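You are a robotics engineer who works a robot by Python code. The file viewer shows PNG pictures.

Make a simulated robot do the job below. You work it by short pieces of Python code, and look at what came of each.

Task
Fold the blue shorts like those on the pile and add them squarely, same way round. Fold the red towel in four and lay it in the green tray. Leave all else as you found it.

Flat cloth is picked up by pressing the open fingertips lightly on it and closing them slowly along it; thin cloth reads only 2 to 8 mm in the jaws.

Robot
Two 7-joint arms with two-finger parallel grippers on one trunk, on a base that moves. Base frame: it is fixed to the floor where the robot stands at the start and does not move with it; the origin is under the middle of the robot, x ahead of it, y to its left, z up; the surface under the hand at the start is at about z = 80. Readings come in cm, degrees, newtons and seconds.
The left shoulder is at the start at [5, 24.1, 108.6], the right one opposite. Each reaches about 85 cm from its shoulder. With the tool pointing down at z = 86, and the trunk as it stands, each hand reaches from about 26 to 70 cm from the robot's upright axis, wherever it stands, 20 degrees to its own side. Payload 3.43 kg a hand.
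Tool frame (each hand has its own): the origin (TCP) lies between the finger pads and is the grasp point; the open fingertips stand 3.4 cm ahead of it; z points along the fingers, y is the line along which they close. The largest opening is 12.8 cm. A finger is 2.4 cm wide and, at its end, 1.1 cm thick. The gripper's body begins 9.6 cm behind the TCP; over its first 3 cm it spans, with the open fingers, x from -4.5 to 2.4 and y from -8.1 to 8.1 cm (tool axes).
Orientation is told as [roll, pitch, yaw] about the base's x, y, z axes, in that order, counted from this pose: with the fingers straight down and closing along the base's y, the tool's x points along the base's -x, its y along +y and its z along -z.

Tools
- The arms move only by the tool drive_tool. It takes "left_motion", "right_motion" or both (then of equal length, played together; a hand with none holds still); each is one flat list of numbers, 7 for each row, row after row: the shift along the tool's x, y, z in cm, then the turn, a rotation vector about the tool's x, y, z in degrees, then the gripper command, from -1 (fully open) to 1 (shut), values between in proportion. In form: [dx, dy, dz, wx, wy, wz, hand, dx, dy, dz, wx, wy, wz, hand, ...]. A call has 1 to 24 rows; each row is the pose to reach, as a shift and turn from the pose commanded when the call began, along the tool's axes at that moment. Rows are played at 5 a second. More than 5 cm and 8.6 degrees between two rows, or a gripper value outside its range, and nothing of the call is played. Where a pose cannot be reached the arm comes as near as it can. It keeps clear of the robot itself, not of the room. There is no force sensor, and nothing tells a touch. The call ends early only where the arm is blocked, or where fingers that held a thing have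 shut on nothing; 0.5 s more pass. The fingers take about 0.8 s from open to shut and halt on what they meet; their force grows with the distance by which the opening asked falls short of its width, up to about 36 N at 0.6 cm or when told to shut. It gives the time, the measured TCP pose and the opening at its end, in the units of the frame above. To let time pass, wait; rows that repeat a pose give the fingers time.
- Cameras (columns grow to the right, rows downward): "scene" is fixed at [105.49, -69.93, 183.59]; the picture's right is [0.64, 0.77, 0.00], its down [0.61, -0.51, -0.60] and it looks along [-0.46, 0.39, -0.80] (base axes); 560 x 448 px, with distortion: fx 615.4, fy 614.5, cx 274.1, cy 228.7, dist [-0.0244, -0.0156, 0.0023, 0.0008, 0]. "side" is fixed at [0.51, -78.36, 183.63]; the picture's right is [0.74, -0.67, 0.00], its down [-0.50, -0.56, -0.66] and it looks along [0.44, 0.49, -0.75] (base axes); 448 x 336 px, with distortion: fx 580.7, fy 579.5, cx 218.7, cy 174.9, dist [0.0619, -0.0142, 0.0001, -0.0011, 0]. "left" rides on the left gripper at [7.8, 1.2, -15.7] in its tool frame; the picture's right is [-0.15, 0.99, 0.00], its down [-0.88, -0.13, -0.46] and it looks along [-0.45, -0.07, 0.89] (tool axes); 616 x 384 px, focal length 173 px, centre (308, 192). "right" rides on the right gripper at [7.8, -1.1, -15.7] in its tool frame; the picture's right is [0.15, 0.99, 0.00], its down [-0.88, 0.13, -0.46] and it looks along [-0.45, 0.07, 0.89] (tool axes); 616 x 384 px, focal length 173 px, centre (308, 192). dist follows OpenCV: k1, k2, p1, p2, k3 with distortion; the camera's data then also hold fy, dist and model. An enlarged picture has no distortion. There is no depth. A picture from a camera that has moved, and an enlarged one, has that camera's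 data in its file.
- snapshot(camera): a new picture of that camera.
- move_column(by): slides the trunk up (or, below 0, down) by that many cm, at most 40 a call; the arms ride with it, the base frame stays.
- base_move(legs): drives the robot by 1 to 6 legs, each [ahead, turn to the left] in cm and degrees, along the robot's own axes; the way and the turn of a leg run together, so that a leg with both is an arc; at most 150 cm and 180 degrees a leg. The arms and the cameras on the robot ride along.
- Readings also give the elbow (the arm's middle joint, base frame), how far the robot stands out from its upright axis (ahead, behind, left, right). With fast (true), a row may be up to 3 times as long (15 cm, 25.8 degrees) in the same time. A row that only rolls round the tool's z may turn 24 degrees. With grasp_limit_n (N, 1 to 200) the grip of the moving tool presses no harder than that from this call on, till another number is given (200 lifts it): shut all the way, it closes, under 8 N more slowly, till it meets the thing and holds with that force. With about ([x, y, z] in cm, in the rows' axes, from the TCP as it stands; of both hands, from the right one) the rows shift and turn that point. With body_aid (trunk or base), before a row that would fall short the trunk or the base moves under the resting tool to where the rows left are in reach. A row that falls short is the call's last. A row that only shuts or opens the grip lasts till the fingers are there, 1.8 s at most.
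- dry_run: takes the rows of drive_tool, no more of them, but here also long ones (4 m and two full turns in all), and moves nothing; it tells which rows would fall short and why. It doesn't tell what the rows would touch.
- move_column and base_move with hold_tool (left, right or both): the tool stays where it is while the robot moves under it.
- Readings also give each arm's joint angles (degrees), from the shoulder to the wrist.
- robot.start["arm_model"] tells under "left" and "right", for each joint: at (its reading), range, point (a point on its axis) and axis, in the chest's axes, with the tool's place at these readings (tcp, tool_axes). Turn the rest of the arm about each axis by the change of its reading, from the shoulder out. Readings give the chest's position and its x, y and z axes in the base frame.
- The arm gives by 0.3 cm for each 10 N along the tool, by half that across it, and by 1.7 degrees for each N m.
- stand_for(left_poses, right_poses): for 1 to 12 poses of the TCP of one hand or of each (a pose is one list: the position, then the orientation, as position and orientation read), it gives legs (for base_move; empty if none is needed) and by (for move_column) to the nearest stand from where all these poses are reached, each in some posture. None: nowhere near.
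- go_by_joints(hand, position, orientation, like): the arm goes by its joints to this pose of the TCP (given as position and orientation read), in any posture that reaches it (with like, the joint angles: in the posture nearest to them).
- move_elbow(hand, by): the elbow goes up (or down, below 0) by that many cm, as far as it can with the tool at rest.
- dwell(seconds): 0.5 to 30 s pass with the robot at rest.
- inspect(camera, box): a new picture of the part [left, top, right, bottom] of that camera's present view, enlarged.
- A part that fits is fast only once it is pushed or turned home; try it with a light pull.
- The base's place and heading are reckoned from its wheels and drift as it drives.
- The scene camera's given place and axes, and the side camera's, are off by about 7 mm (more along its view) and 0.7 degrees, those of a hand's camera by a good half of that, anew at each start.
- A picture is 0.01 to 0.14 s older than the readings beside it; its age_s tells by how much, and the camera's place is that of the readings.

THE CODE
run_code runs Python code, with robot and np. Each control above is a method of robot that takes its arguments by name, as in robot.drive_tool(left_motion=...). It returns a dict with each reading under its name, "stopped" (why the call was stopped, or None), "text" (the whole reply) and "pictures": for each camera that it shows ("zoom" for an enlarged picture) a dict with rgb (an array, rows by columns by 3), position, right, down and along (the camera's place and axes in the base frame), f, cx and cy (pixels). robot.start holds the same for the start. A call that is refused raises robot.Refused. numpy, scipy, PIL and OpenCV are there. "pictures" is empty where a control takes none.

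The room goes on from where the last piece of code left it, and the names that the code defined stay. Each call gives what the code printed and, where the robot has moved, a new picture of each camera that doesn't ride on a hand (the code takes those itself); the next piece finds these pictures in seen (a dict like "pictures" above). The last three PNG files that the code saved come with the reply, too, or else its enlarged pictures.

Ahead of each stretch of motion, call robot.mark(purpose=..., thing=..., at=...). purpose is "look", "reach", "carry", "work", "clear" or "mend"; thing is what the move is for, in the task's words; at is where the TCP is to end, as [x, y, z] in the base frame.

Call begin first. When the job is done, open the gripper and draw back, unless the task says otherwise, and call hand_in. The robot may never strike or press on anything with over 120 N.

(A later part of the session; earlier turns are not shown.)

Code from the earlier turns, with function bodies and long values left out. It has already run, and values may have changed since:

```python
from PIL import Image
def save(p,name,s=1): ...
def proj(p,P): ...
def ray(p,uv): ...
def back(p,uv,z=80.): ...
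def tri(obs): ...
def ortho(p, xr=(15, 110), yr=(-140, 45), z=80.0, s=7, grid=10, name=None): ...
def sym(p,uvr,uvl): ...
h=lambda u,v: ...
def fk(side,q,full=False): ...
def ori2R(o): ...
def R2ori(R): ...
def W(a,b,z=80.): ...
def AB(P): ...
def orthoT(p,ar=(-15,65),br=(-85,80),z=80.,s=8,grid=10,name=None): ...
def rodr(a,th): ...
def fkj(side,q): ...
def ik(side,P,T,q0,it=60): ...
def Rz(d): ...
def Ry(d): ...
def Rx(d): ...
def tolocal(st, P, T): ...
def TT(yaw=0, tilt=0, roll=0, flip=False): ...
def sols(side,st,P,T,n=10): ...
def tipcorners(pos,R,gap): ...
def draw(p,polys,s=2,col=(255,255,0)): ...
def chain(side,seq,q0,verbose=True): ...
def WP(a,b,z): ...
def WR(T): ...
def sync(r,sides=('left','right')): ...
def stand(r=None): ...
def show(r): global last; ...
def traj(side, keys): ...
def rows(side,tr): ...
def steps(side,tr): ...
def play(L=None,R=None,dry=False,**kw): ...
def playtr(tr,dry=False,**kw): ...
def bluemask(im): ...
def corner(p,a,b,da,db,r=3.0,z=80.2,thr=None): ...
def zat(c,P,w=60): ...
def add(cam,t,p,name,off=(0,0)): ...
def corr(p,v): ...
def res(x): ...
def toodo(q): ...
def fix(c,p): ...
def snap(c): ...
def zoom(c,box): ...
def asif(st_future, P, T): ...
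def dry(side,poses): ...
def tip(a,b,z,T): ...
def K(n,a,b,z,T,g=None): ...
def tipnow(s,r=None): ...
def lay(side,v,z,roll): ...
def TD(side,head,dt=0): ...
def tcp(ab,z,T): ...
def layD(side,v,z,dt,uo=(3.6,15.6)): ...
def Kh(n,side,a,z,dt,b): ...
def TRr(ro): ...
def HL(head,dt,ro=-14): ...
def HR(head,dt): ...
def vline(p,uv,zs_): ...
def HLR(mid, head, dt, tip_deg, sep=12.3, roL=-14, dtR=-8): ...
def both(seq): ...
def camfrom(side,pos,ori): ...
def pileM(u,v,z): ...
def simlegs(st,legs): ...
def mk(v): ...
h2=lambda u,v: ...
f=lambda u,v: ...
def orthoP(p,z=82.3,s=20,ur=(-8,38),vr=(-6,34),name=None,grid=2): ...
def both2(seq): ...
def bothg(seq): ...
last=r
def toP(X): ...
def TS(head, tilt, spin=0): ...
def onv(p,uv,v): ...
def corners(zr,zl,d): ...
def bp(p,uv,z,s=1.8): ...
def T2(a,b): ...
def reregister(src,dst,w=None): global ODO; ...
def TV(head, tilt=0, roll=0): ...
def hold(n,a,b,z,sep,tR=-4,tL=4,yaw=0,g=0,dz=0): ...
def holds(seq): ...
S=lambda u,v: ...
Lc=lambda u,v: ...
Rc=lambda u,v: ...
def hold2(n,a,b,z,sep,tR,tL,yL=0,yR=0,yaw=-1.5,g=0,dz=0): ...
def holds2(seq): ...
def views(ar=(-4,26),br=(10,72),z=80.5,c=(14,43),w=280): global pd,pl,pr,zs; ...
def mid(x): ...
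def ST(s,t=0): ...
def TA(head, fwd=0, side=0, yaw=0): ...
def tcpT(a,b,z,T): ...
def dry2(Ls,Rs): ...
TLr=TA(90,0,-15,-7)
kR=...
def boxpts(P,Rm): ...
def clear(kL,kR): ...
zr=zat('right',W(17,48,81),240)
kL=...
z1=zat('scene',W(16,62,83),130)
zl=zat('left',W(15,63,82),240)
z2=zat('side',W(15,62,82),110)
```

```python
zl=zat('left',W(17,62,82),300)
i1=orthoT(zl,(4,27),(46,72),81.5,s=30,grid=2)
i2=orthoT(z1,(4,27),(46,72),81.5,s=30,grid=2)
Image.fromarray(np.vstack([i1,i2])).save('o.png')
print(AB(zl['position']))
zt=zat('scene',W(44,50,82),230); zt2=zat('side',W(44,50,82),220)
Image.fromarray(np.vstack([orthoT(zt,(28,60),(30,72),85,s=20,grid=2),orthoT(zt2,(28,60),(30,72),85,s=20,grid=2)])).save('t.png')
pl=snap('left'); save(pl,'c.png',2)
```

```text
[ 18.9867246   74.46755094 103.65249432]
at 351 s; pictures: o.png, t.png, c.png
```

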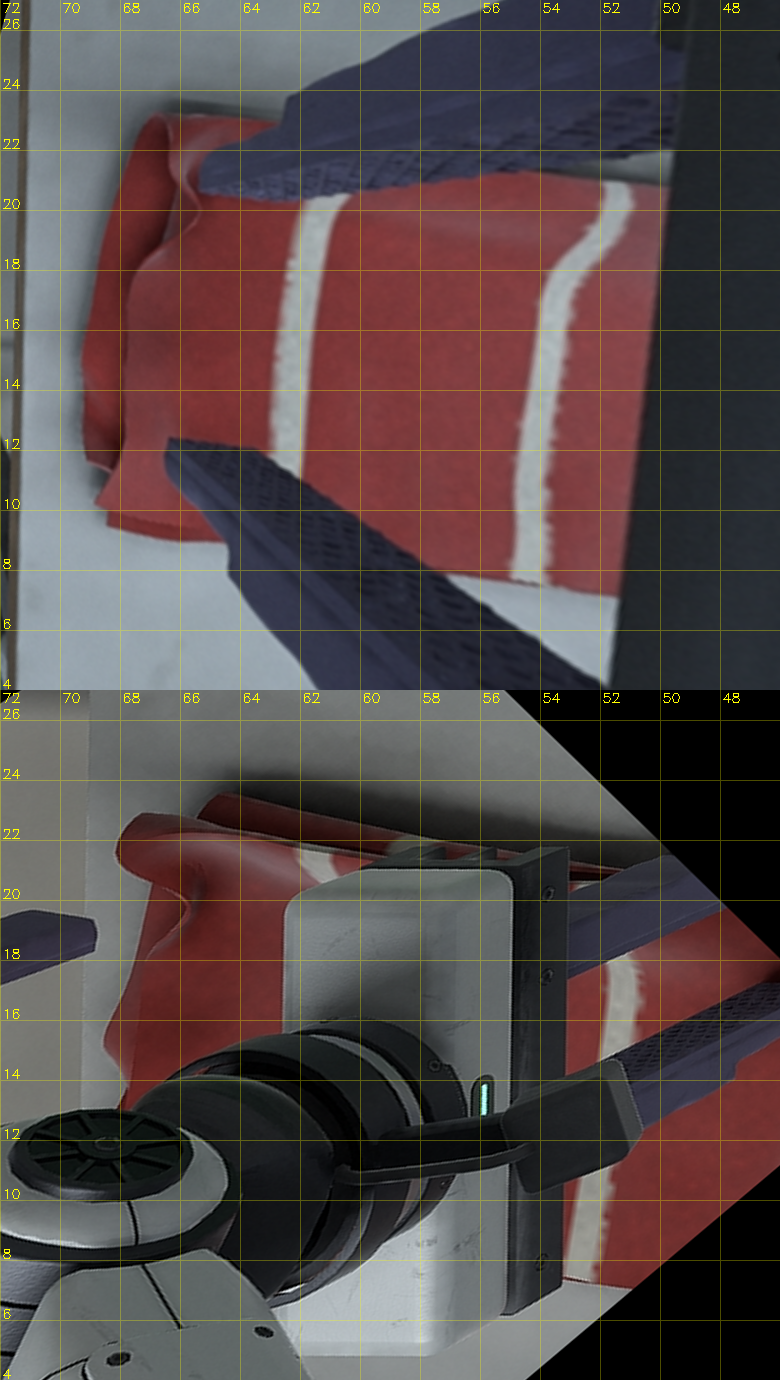

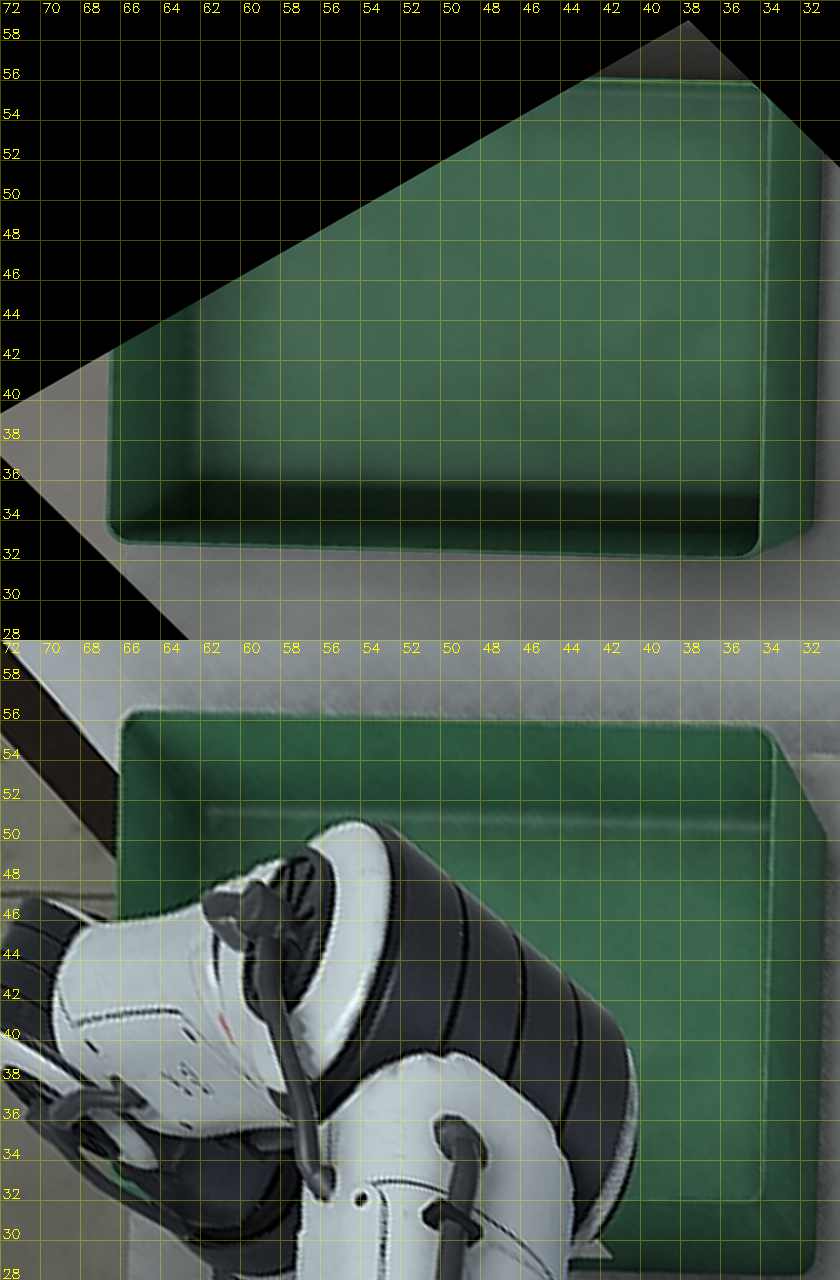

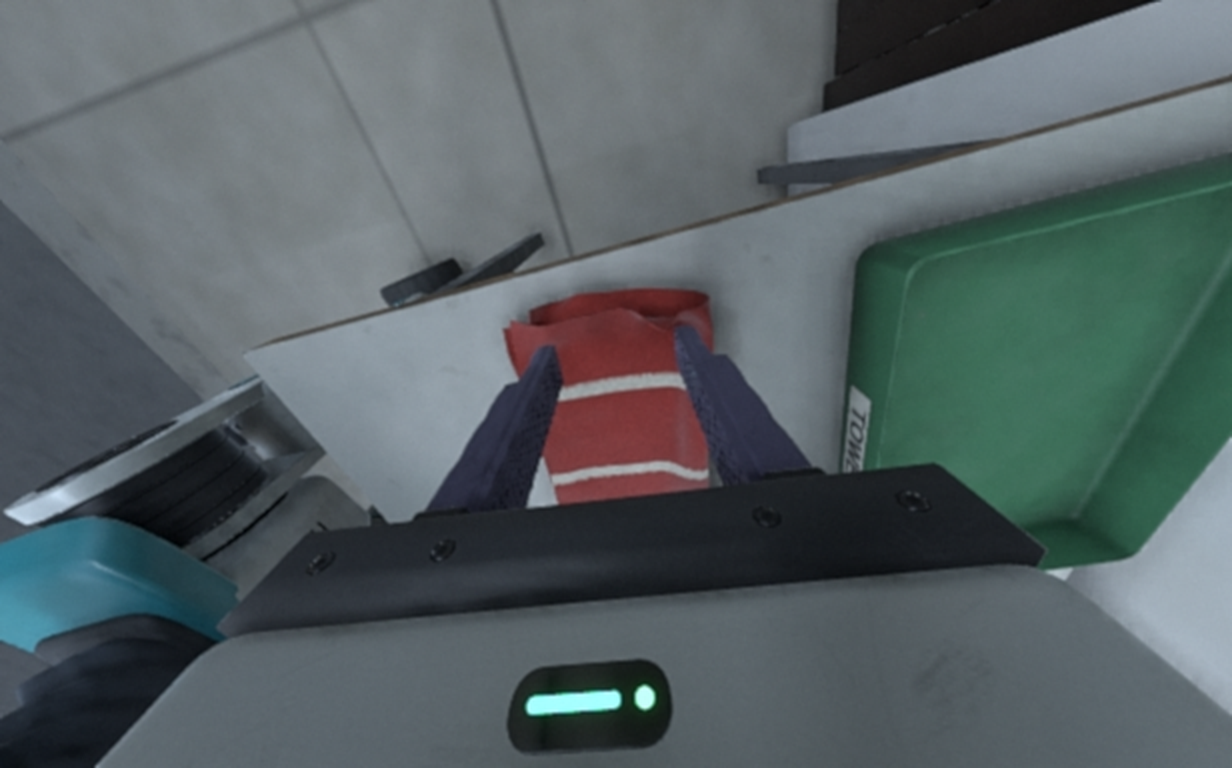

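```python
cL=np.array([21.6,63.2]); cR=np.array([19.1,46.5])
TLg=TA(90,-3.0,0,-9); TRg=TA(-90,-3.2,0,0)
kL=[K(3,21.2,63.5,85.0,TLg,4.0),K(3,*cL,81.2,TLg,4.0),K(2,*cL,80.14,TLg,4.0)]
kR=[K(4,*cR,80.3,TA(-90,-1,0,0),3.8),K(4,*cR,80.14,TRg,3.8)]
robot.mark(purpose='reach',thing='red towel',at=[float(v) for v in kL[-1][1]])
r=play(L=kL,R=kR)
z1=zat('scene',W(20,55,82),150); save(z1,'a.png',2)
zl=zat('left',W(19,64,81),180); save(zl,'c.png',2)
zr=zat('right',W(18,46,81),180); save(zr,'b.png',2)
print(tipnow('left'),tipnow('right'))
```

```text
rows 8 {'left': (np.float64(2.5), np.float64(1.6)), 'right': (np.float64(0.1), np.float64(0.6))}
t 352.9 stopped None stand [-31.4  47.3   4.6 122.7]
  left ab [21.81 63.2  83.7 ] ori [-2.9, -0.1, -95.8] gap 4.0 q [88.9, 12.2, -121.9, 61.6, -72.6, 64.0, 121.2] err [0.03 0.02 0.16]
  right ab [19.31 46.5  83.66] ori [3.6, 0.1, 92.8] gap 3.93 q [86.8, 8.4, -116.5, 67.3, -78.6, 65.7, 151.3] err [0.02 0.   0.13]
[21.64 63.22 80.3 ] [19.1  46.5  80.27]
at 353 s; pictures: scene, side, a.png, c.png, b.png
```

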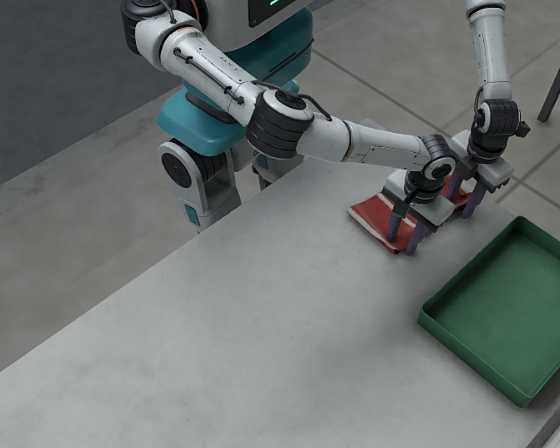

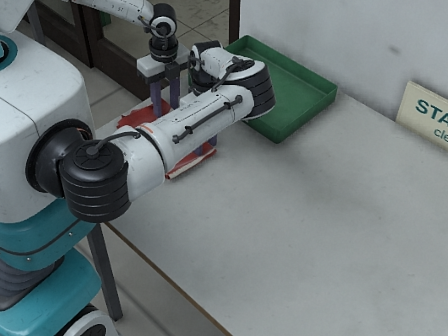

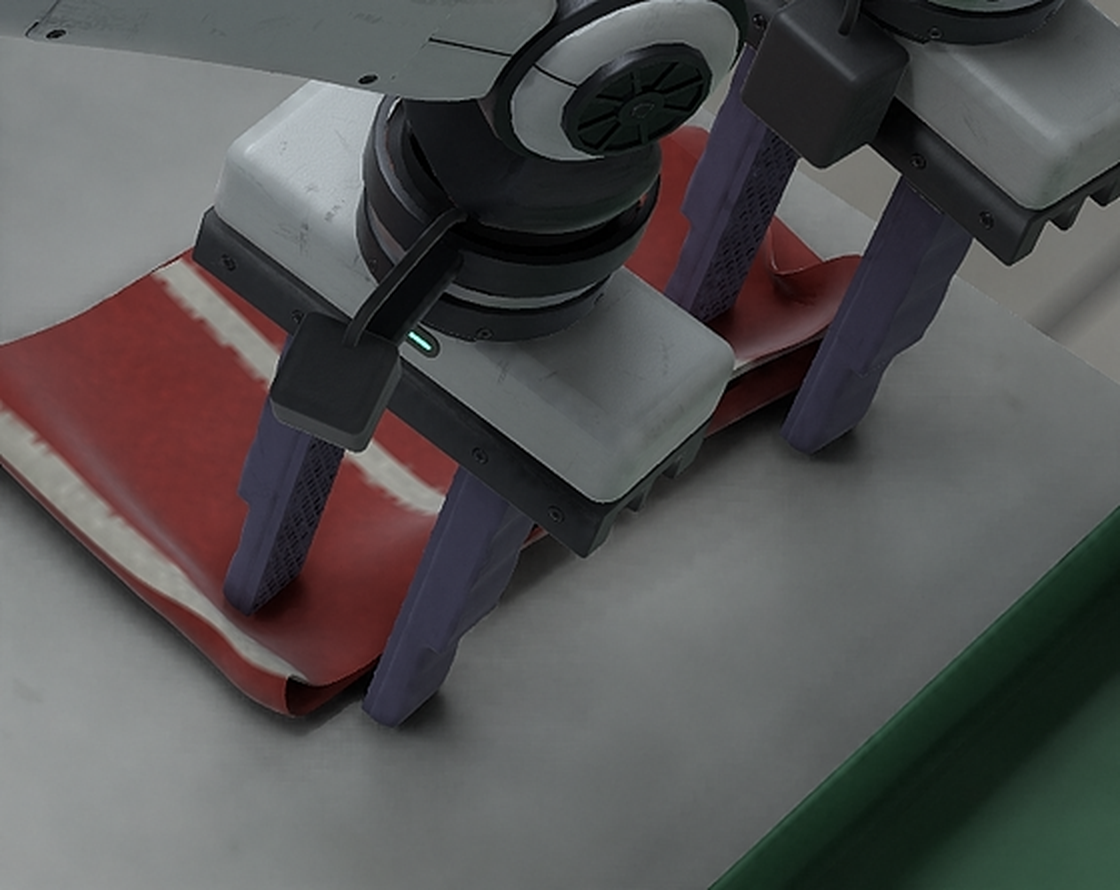

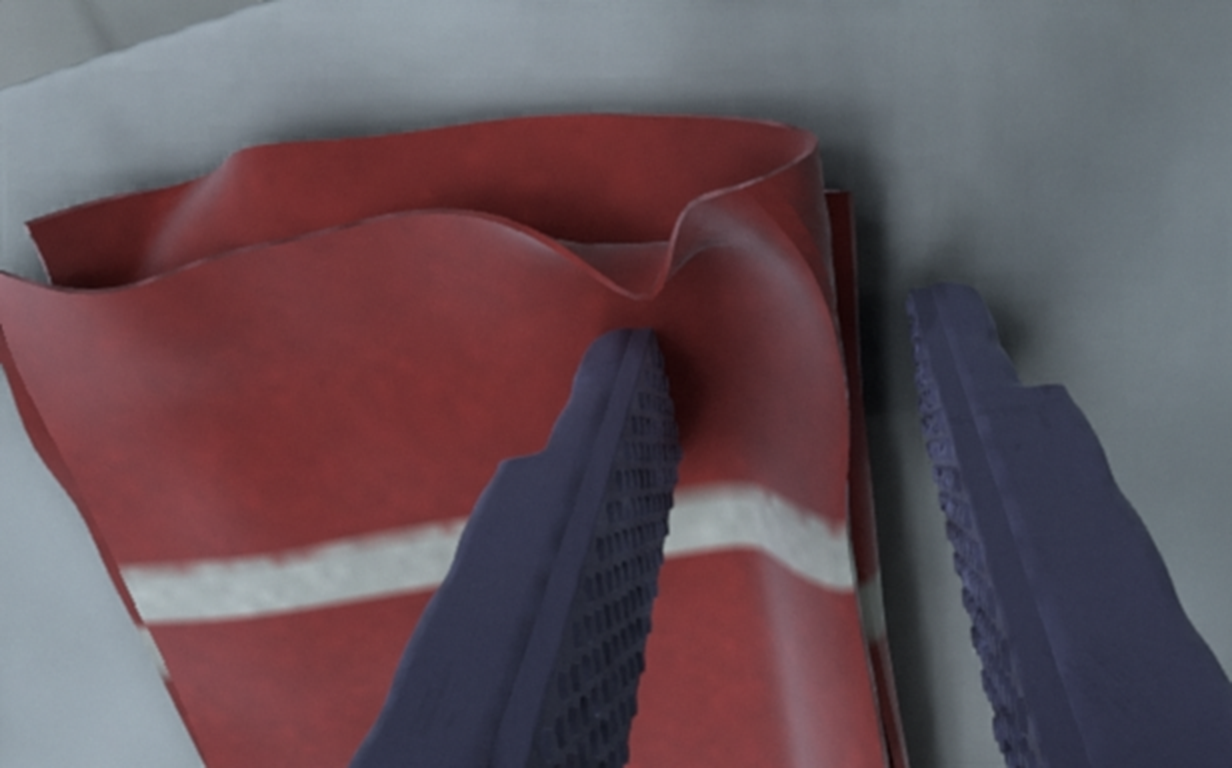

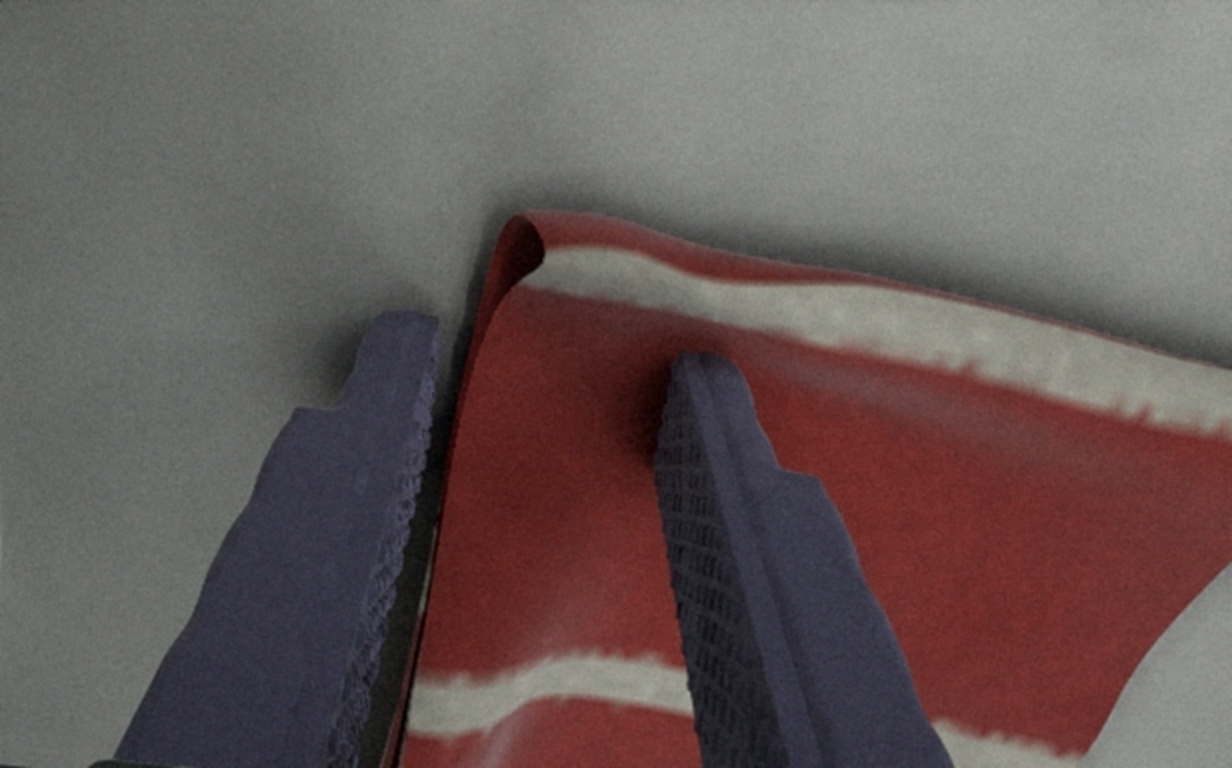

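```python
dL=np.array([np.cos(np.radians(-9)),np.sin(np.radians(-9))]); dR=np.array([1.,0])
kL=[K(1,*cL,80.14,TLg,3.6),K(4,*(cL-dL*0.9),80.15,TA(90,-4.0,0,-9),1.9)]
kR=[K(1,*cR,80.14,TRg,3.5),K(4,*(cR-dR*0.9),80.15,TA(-90,-3.9,0,0),1.9)]
robot.mark(purpose='reach',thing='red towel',at=[float(v) for v in tip(*(cL-dL*1.7),80.2,TLg)[0]])
r=play(L=kL,R=kR)
z1=zat('scene',W(20,55,82),150); save(z1,'a.png',2)
zl=zat('left',W(19,64,81),180); save(zl,'c.png',2)
zr=zat('right',W(18,46,81),180); save(zr,'b.png',2)
print(tipnow('left'),tipnow('right'))
```

```text
rows 5 {'left': (np.float64(0.3), np.float64(0.3)), 'right': (np.float64(0.4), np.float64(0.2))}
t 355.5 stopped None stand [-31.4  47.3   4.6 122.7]
  left ab [21.06 63.24 83.75] ori [-3.7, -0.3, -96.0] gap 1.84 q [89.3, 12.9, -122.0, 63.4, -72.5, 64.3, 121.8] err [ 0.12 -0.05  0.21]
  right ab [18.55 46.52 83.7 ] ori [3.8, -0.1, 92.8] gap 1.77 q [87.1, 9.1, -116.6, 69.5, -79.0, 65.3, 152.9] err [0.12 0.03 0.16]
[20.84 63.26 80.36] [18.32 46.53 80.31]
at 356 s; pictures: scene, side, a.png, c.png, b.png
```

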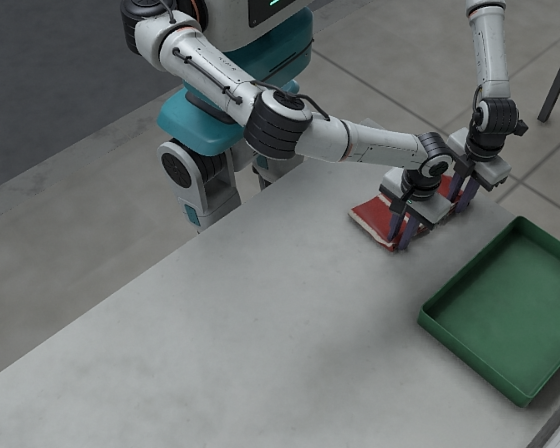

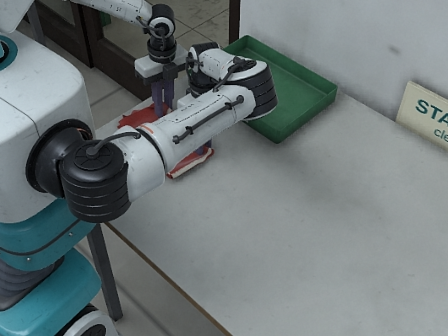

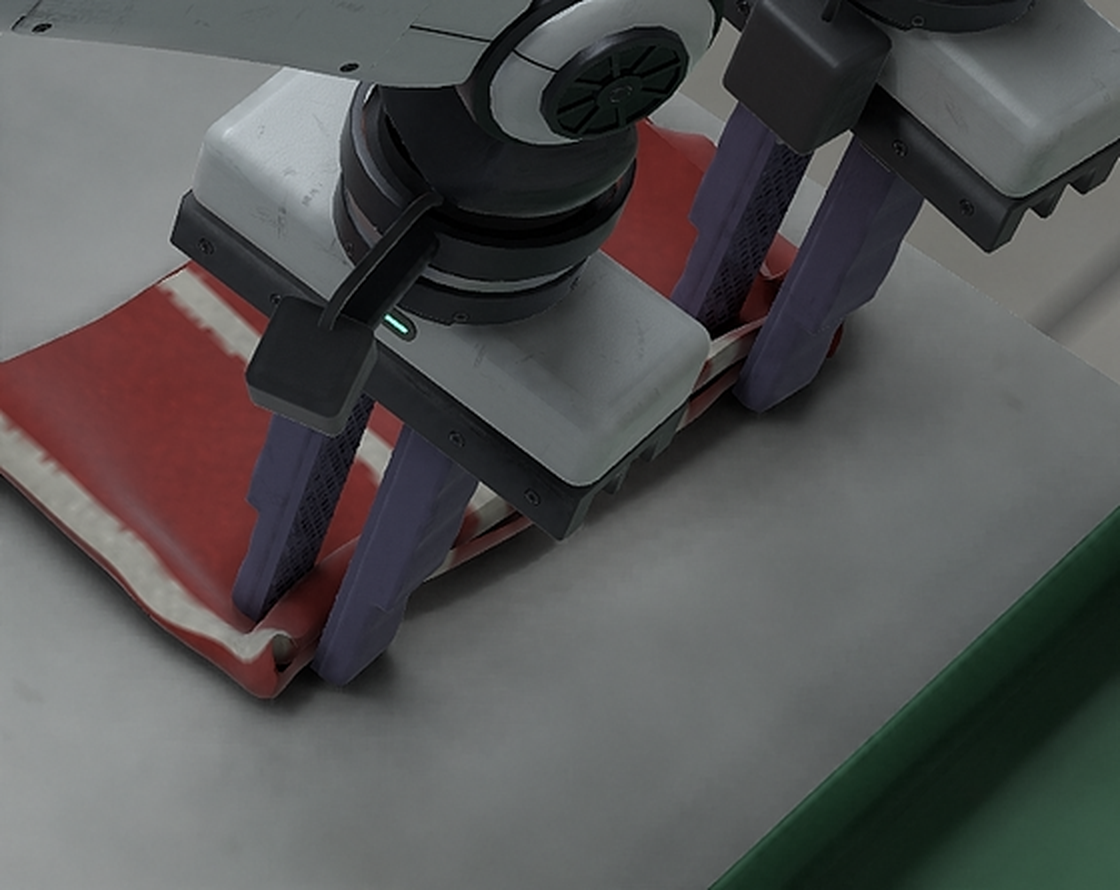

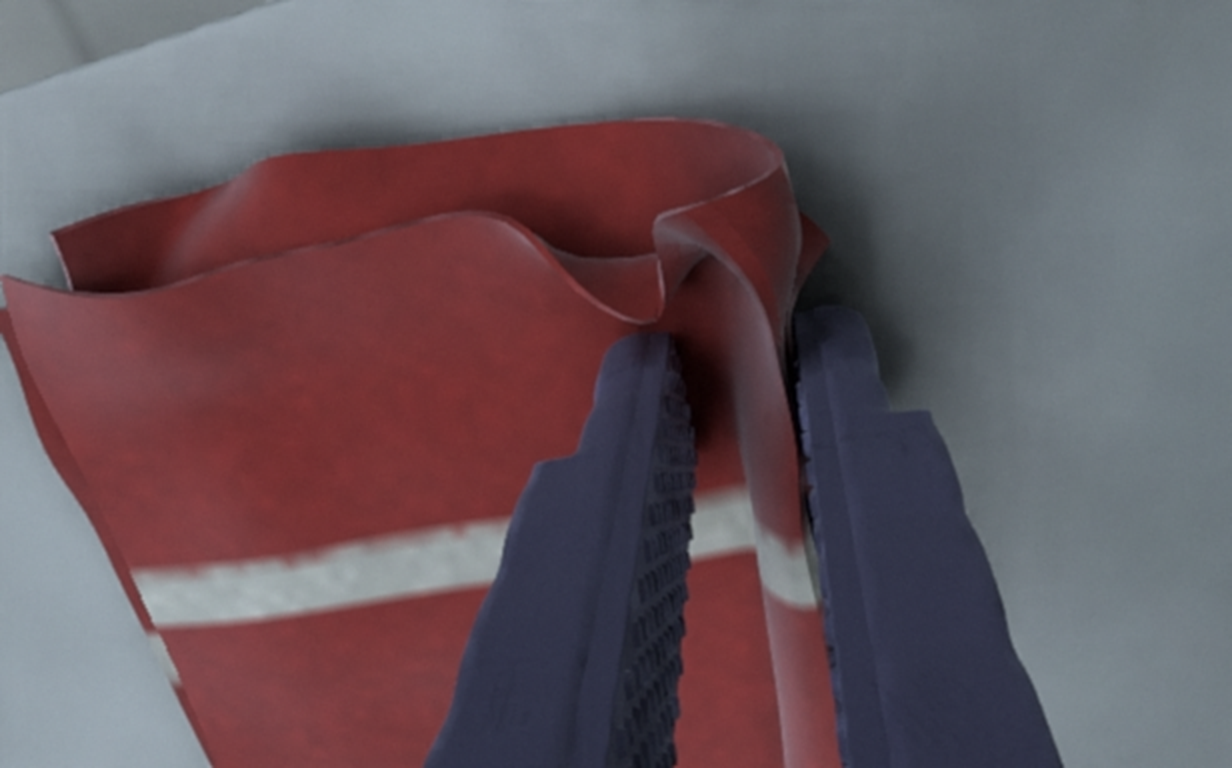

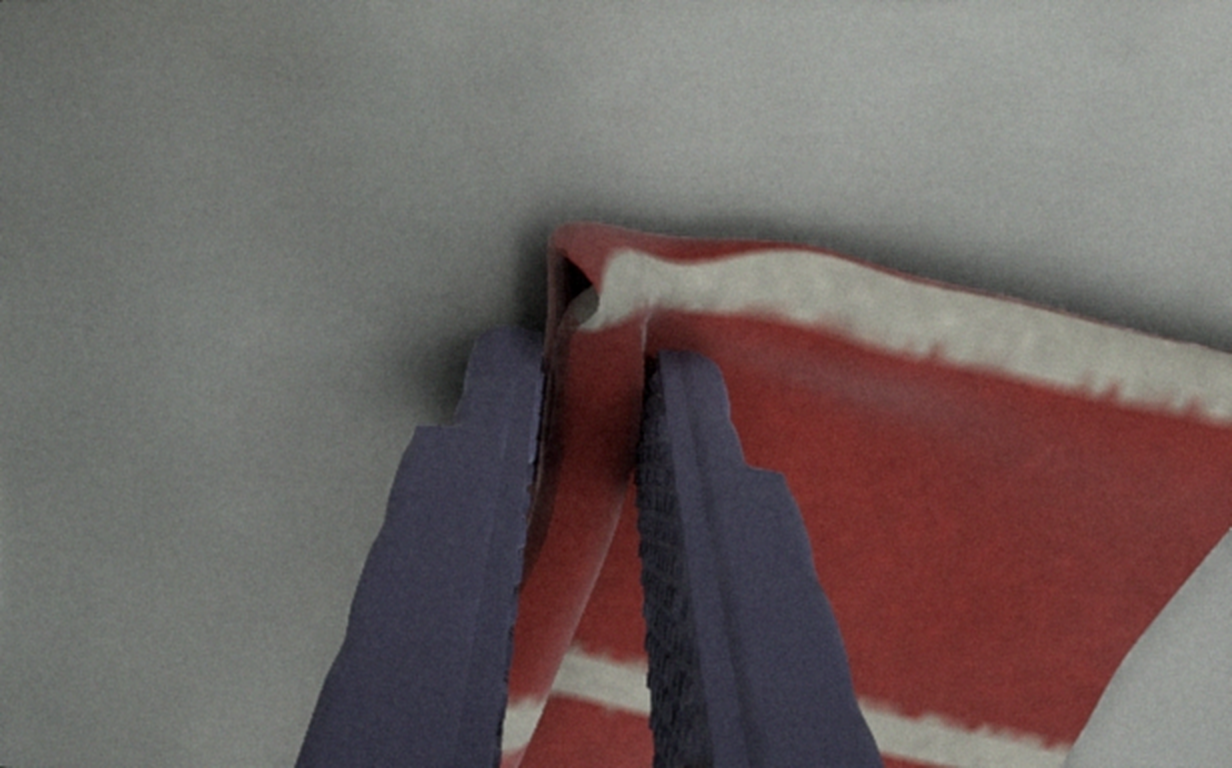

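```python
pL=cL-dL*1.55; pR=cR-dR*1.55
TL1=TA(90,-4.0,0,-9); TR1=TA(-90,-3.9,0,0)
kL=[K(2,*(cL-dL*1.4),80.2,TL1,1.0),K(2,*pL,80.24,TL1,0),K(1,*pL,80.26,TL1,0)]
kR=[K(2,*(cR-dR*1.4),80.2,TR1,1.0),K(2,*pR,80.22,TR1,0),K(1,*pR,80.24,TR1,0)]
r=play(L=kL,R=kR)
gl,gr=[last[k] for k in last if 'opening' in k or 'gap' in k][:2] if isinstance(last,dict) and any('opening' in k for k in last) else (None,None)
print(gl,gr)
z1=zat('scene',W(20,55,82),150); save(z1,'a.png',2)
zl=zat('left',W(19,64,81),180); save(zl,'c.png',2)
zr=zat('right',W(18,46,81),180); save(zr,'b.png',2)
print(tipnow('left'),tipnow('right'))
```

```text
rows 5 {'left': (np.float64(0.3), np.float64(0.0)), 'right': (np.float64(0.3), np.float64(0.0))}
t 361.7 stopped None stand [-31.4  47.3   4.6 122.7]
  left ab [20.5  63.22 83.96] ori [-3.9, -0.1, -96.0] gap 0.62 q [89.9, 13.5, -122.2, 65.4, -72.8, 64.1, 123.0] err [ 0.2  -0.17  0.31]
  right ab [17.9  46.52 83.95] ori [3.9, 0.0, 92.8] gap 0.53 q [87.7, 9.6, -116.7, 71.5, -79.2, 65.3, 154.2] err [0.12 0.02 0.32]
None None
[20.27 63.25 80.57] [17.67 46.52 80.56]
at 362 s; pictures: scene, side, a.png, c.png, b.png
```

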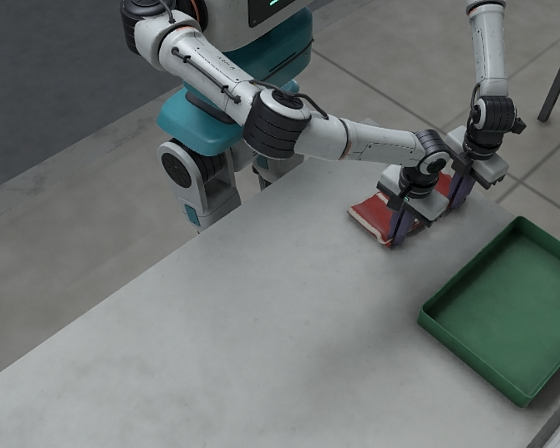

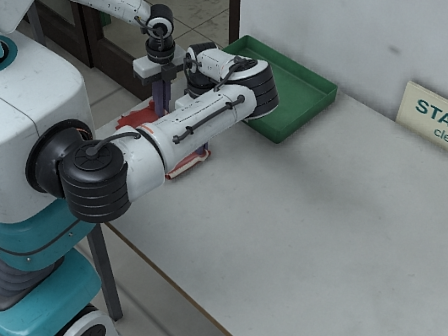

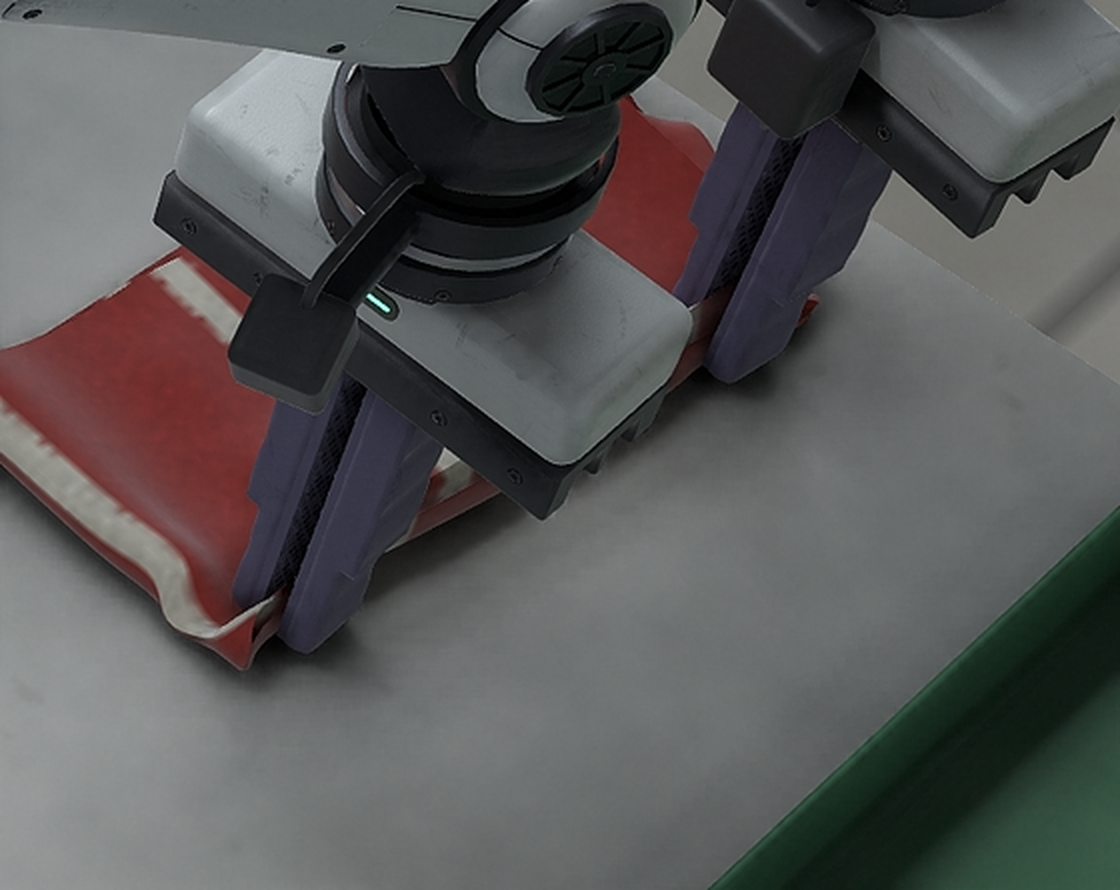

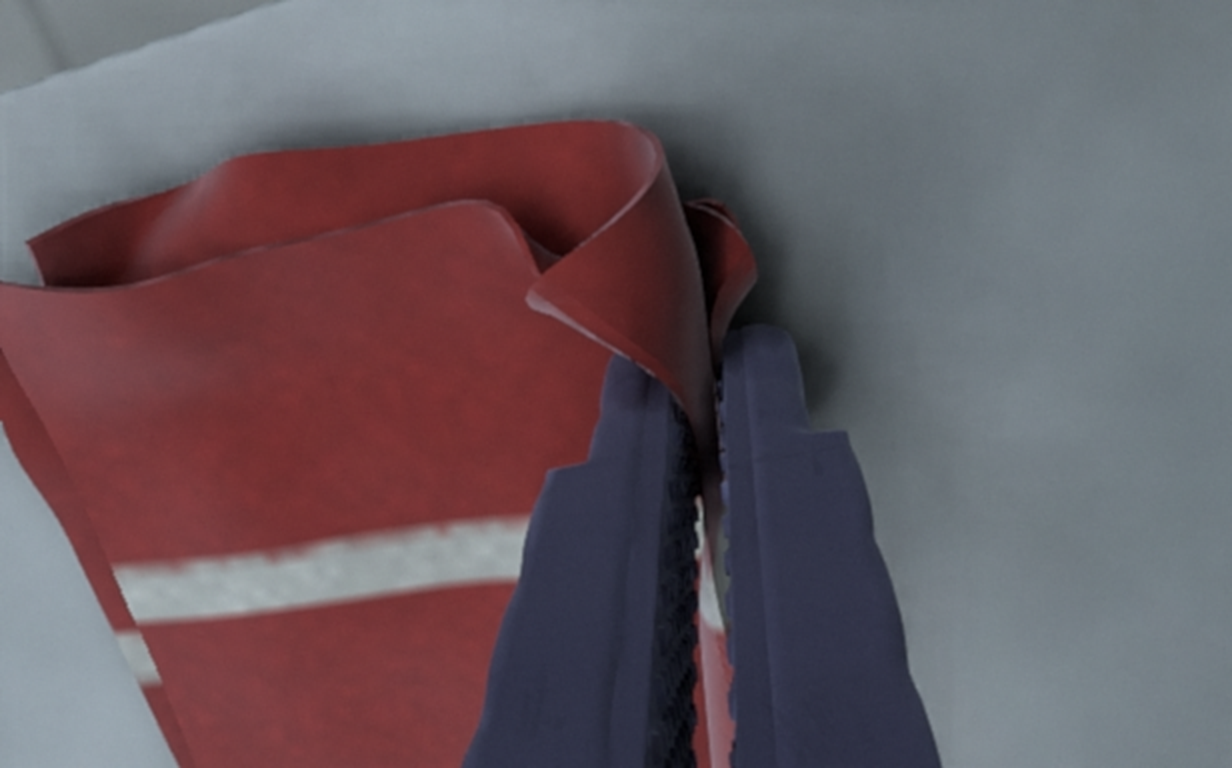

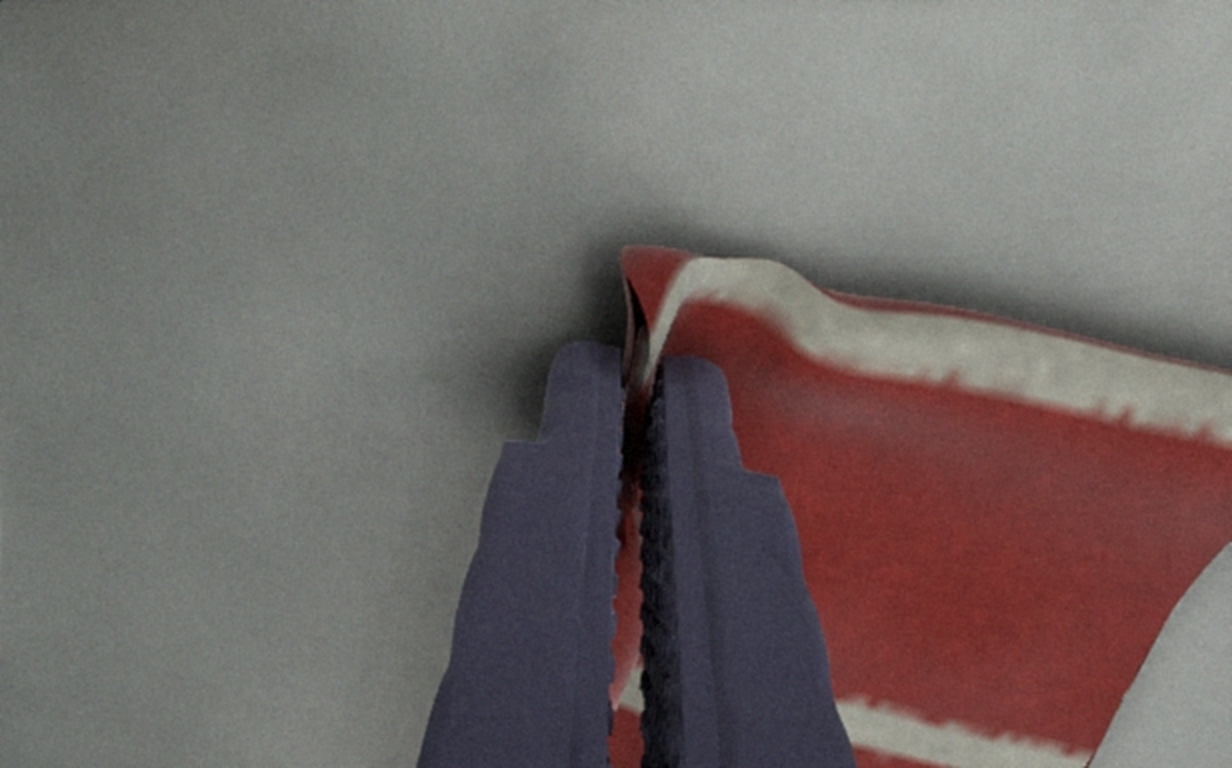

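```python
mid0=(pL+pR)/2; dv=pL-pR; sep=np.linalg.norm(dv); yaw0=-np.degrees(np.arctan2(dv[0],dv[1])); print(mid0,sep,yaw0)
hLrel=81-yaw0; hRrel=-90-yaw0
def pair(n,a,b,z,fwd,yaw,g=0,sp=None):
    d=Rz(yaw)@np.array([0,(sp or sep)/2,0]); m=np.array([a,b,z],float)
    return K(n,*(m+d),TA(hLrel,fwd,0,yaw),g),K(n,*(m-d),TA(hRrel,fwd,0,yaw),g)
def pairs(seq):
    ks=[pair(*s) for s in seq]; return [k[0] for k in ks],[k[1] for k in ks]
seq1=[(2,18.6,54.8,82.5,-4,yaw0),(3,17.3,54.7,88.5,0,yaw0),(4,18.5,54.0,97.5,10,yaw0+1)]
seq2=[(4,28,51.8,100,30,-4.5),(4,41,49.8,99,50,-2),(3,49.5,49.1,95.5,60,-1.5),(2,50,49.1,91.5,60,-1.5),(2,46,49.1,87,50,-1.5),(3,40.3,49.1,81.8,36,-1.5)]
kL,kR=pairs(seq1+seq2)
a_={s+'_motion':rows(s,[(k[1],k[2],0) for k in ks]) for s,ks in(('left',kL),('right',kR))}
print(robot.dry_run(**a_)['text'])
kL,kR=pairs(seq1)
robot.mark(purpose='carry',thing='red towel',at=[float(v) for v in kL[-1][1]])
r=play(L=kL,R=kR)
z1=zat('scene',W(18,54,91),200); save(z1,'a.png',2)
zl=zat('left',W(18,62,93),300); save(zl,'c.png',2)
zr=zat('right',W(17,46,93),300); save(zr,'b.png',2)
print(tipnow('left'),tipnow('right'))
```

```text
[18.80954154 54.97123671] 17.12872397871368 -8.457037002157211
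every row is in reach
rows 9 {'left': (np.float64(2.4), np.float64(2.5)), 'right': (np.float64(2.4), np.float64(2.5))}
t 364.0 stopped None stand [-31.4  47.3   4.6 122.8]
  left ab [ 18.97  62.51 100.84] ori [10.0, 0.0, -95.3] gap 0.32 q [113.7, 25.3, -119.8, 95.0, -77.2, 63.8, 140.3] err [-0.06 -0.06 -0.01]
  right ab [ 16.92  45.65 100.91] ori [-9.7, 1.3, 93.8] gap 0.32 q [109.9, 17.6, -112.1, 96.5, -82.3, 72.2, 169.5] err [0.12 0.07 0.06]
[19.55 62.43 97.49] [17.5  45.58 97.56]
at 366 s; pictures: scene, side, a.png, c.png, b.png
```

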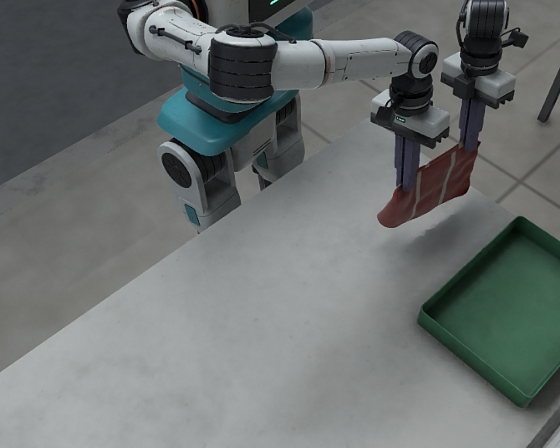

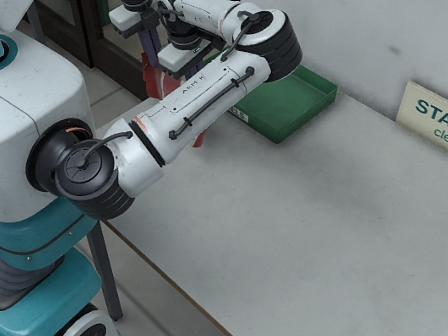

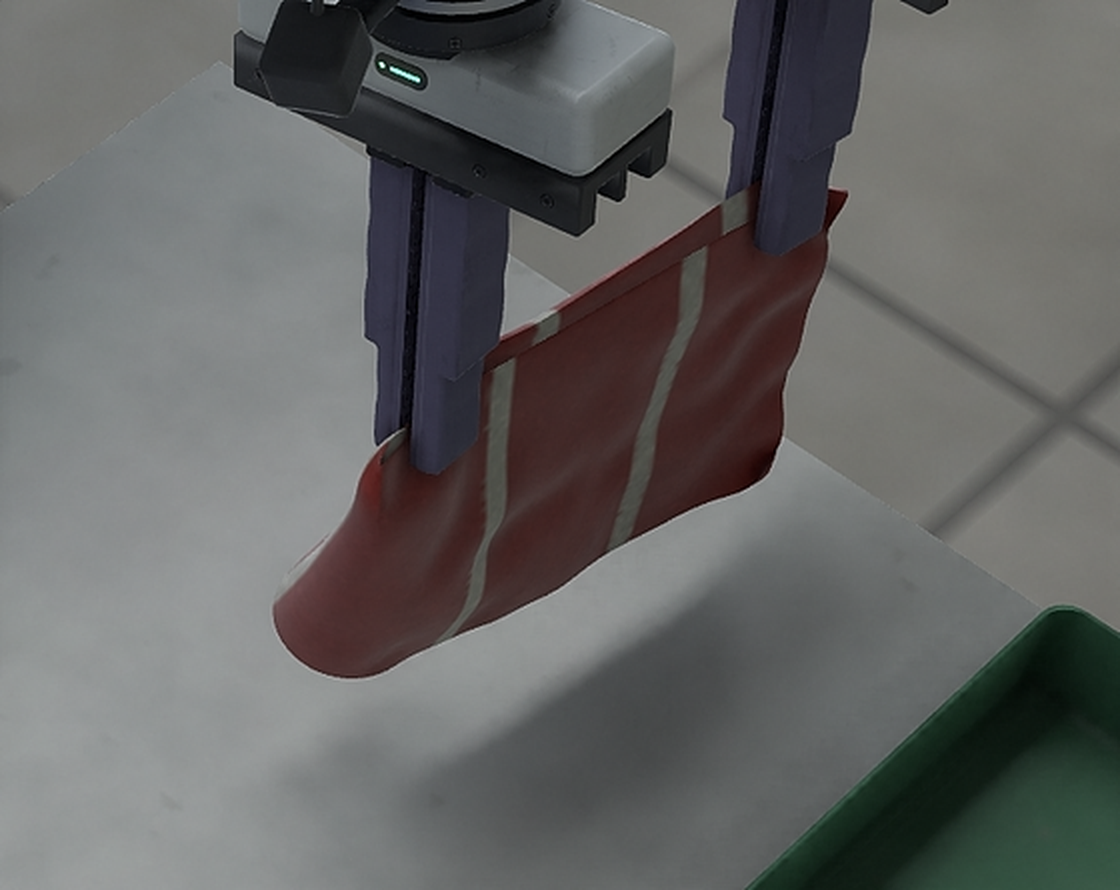

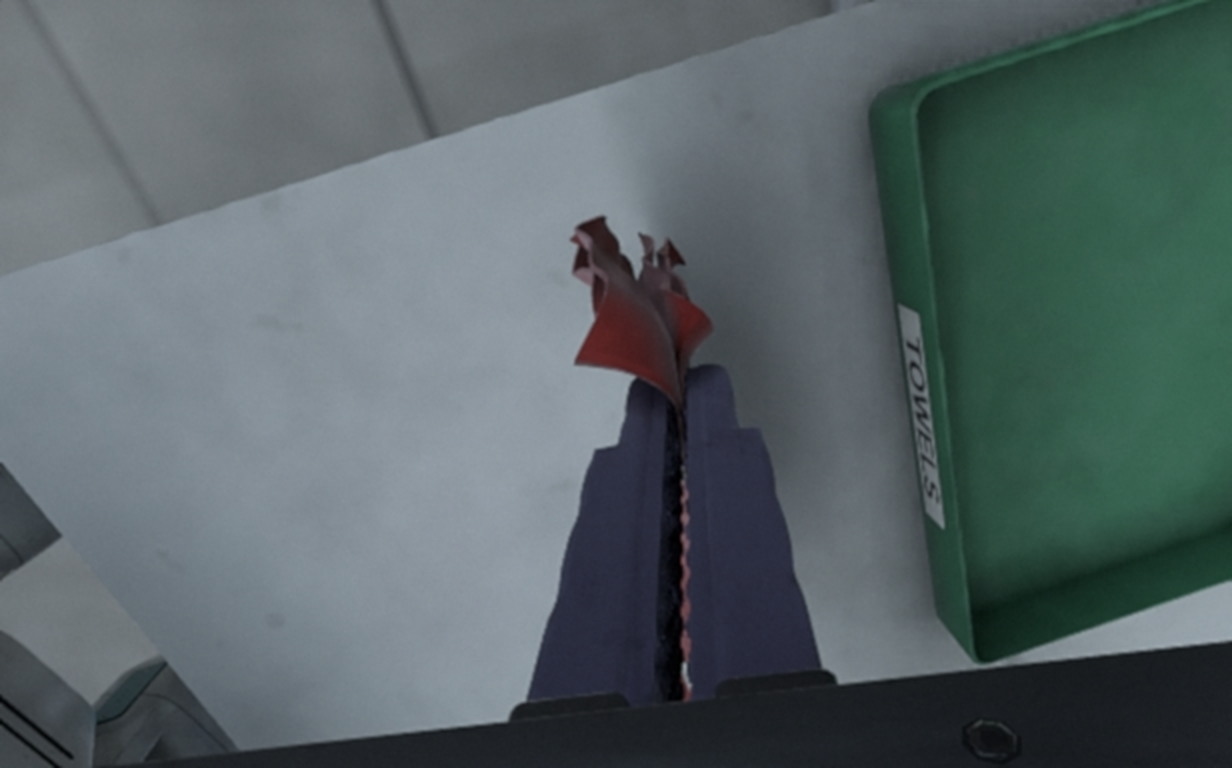

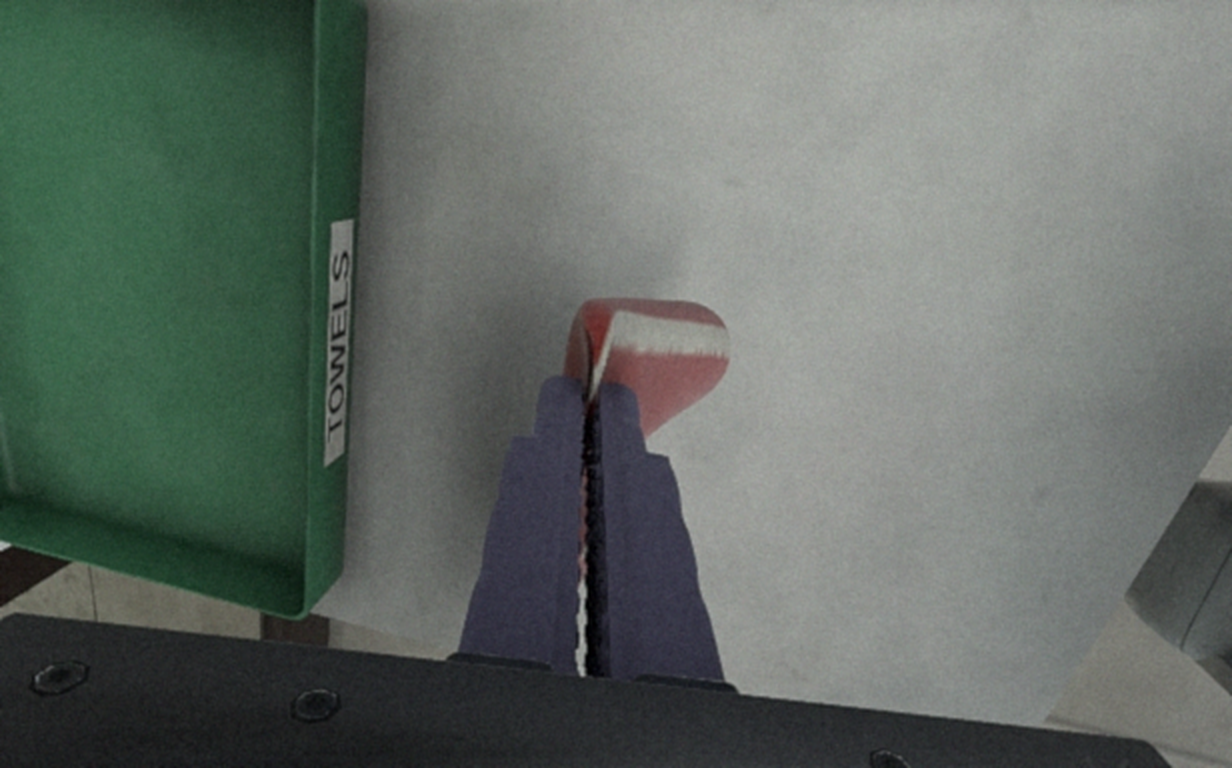

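```python
def onplane(p,uv,P1,P2):
    d=ray(p,uv); A=W(*P1); B=W(*P2); n=np.cross(B-A,[0,0,1.]); t=n@(A-p['position'])/(n@d); return AB(p['position']+t*d)
for uv in((445,640),(620,545),(768,475),(340,678),(505,360),(695,250)):
    print(uv,onplane(z1,(uv[0]/2,uv[1]/2),(19.9,62.4,97),(17.8,45.6,97)).round(1))
seq2=[(3,25.5,52.4,100.0,26,-5),(4,39,50.0,100,50,-2.3),(4,48.0,49.1,96.5,64,-1.5)]
kL,kR=pairs(seq2)
r=play(L=kL,R=kR,dry=True)
```

```text
(445, 640) [18.2 48.7 84.9]
(620, 545) [19.4 58.4 83.3]
(768, 475) [20.5 67.5 81. ]
(340, 678) [17.5 43.  87.2]
(505, 360) [ 18.1  47.6 100.7]
(695, 250) [ 19.2  56.8 100.1]
rows 11 {'left': (np.float64(3.3), np.float64(6.0)), 'right': (np.float64(3.5), np.float64(6.0))}
every row is in reach
at 366 s; pictures: scene, side
```

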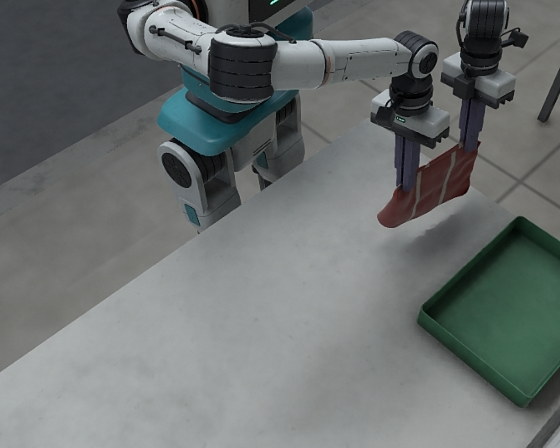

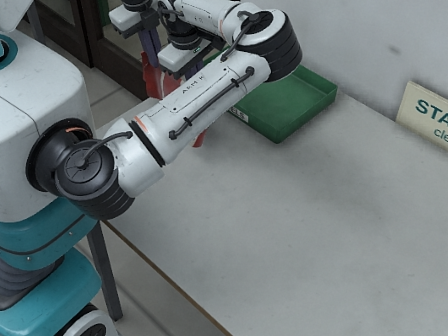

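```python
seq2=[(3,25.5,52.4,100.5,26,-5),(4,39,50.0,100.3,50,-2.3),(4,48.0,49.1,96.5,64,-1.5)]
kL,kR=pairs(seq2)
robot.mark(purpose='carry',thing='red towel',at=[float(v) for v in kL[-1][1]])
r=play(L=kL,R=kR)
z1=zat('scene',W(46,49,88),220); save(z1,'a.png',2)
zl=zat('left',W(49,60,90),330); zr=zat('right',W(49,40,90),330)
Image.fromarray(np.vstack([zl['rgb'],zr['rgb']])).resize((924,1152)).save('c.png')
z2=zat('side',W(46,49,88),180); save(z2,'b.png',2)
print(tipnow('left'),tipnow('right'))
```

```text
rows 11 {'left': (np.float64(3.3), np.float64(6.0)), 'right': (np.float64(3.5), np.float64(6.0))}
t 368.5 stopped None stand [-31.4  47.3   4.6 122.7]
  left ab [45.17 57.64 98.04] ori [64.0, 0.4, -89.1] gap 0.32 q [77.6, 8.5, -96.9, 55.1, -161.4, 40.3, 170.5] err [ 0.   -0.11  0.05]
  right ab [44.83 40.67 98.04] ori [-63.6, 7.8, 95.3] gap 0.32 q [78.9, 17.6, -99.1, 66.9, -163.7, 54.1, 172.0] err [0.11 0.06 0.05]
[48.22 57.53 96.55] [47.88 40.59 96.54]
at 373 s; pictures: scene, side, a.png, c.png, b.png
```

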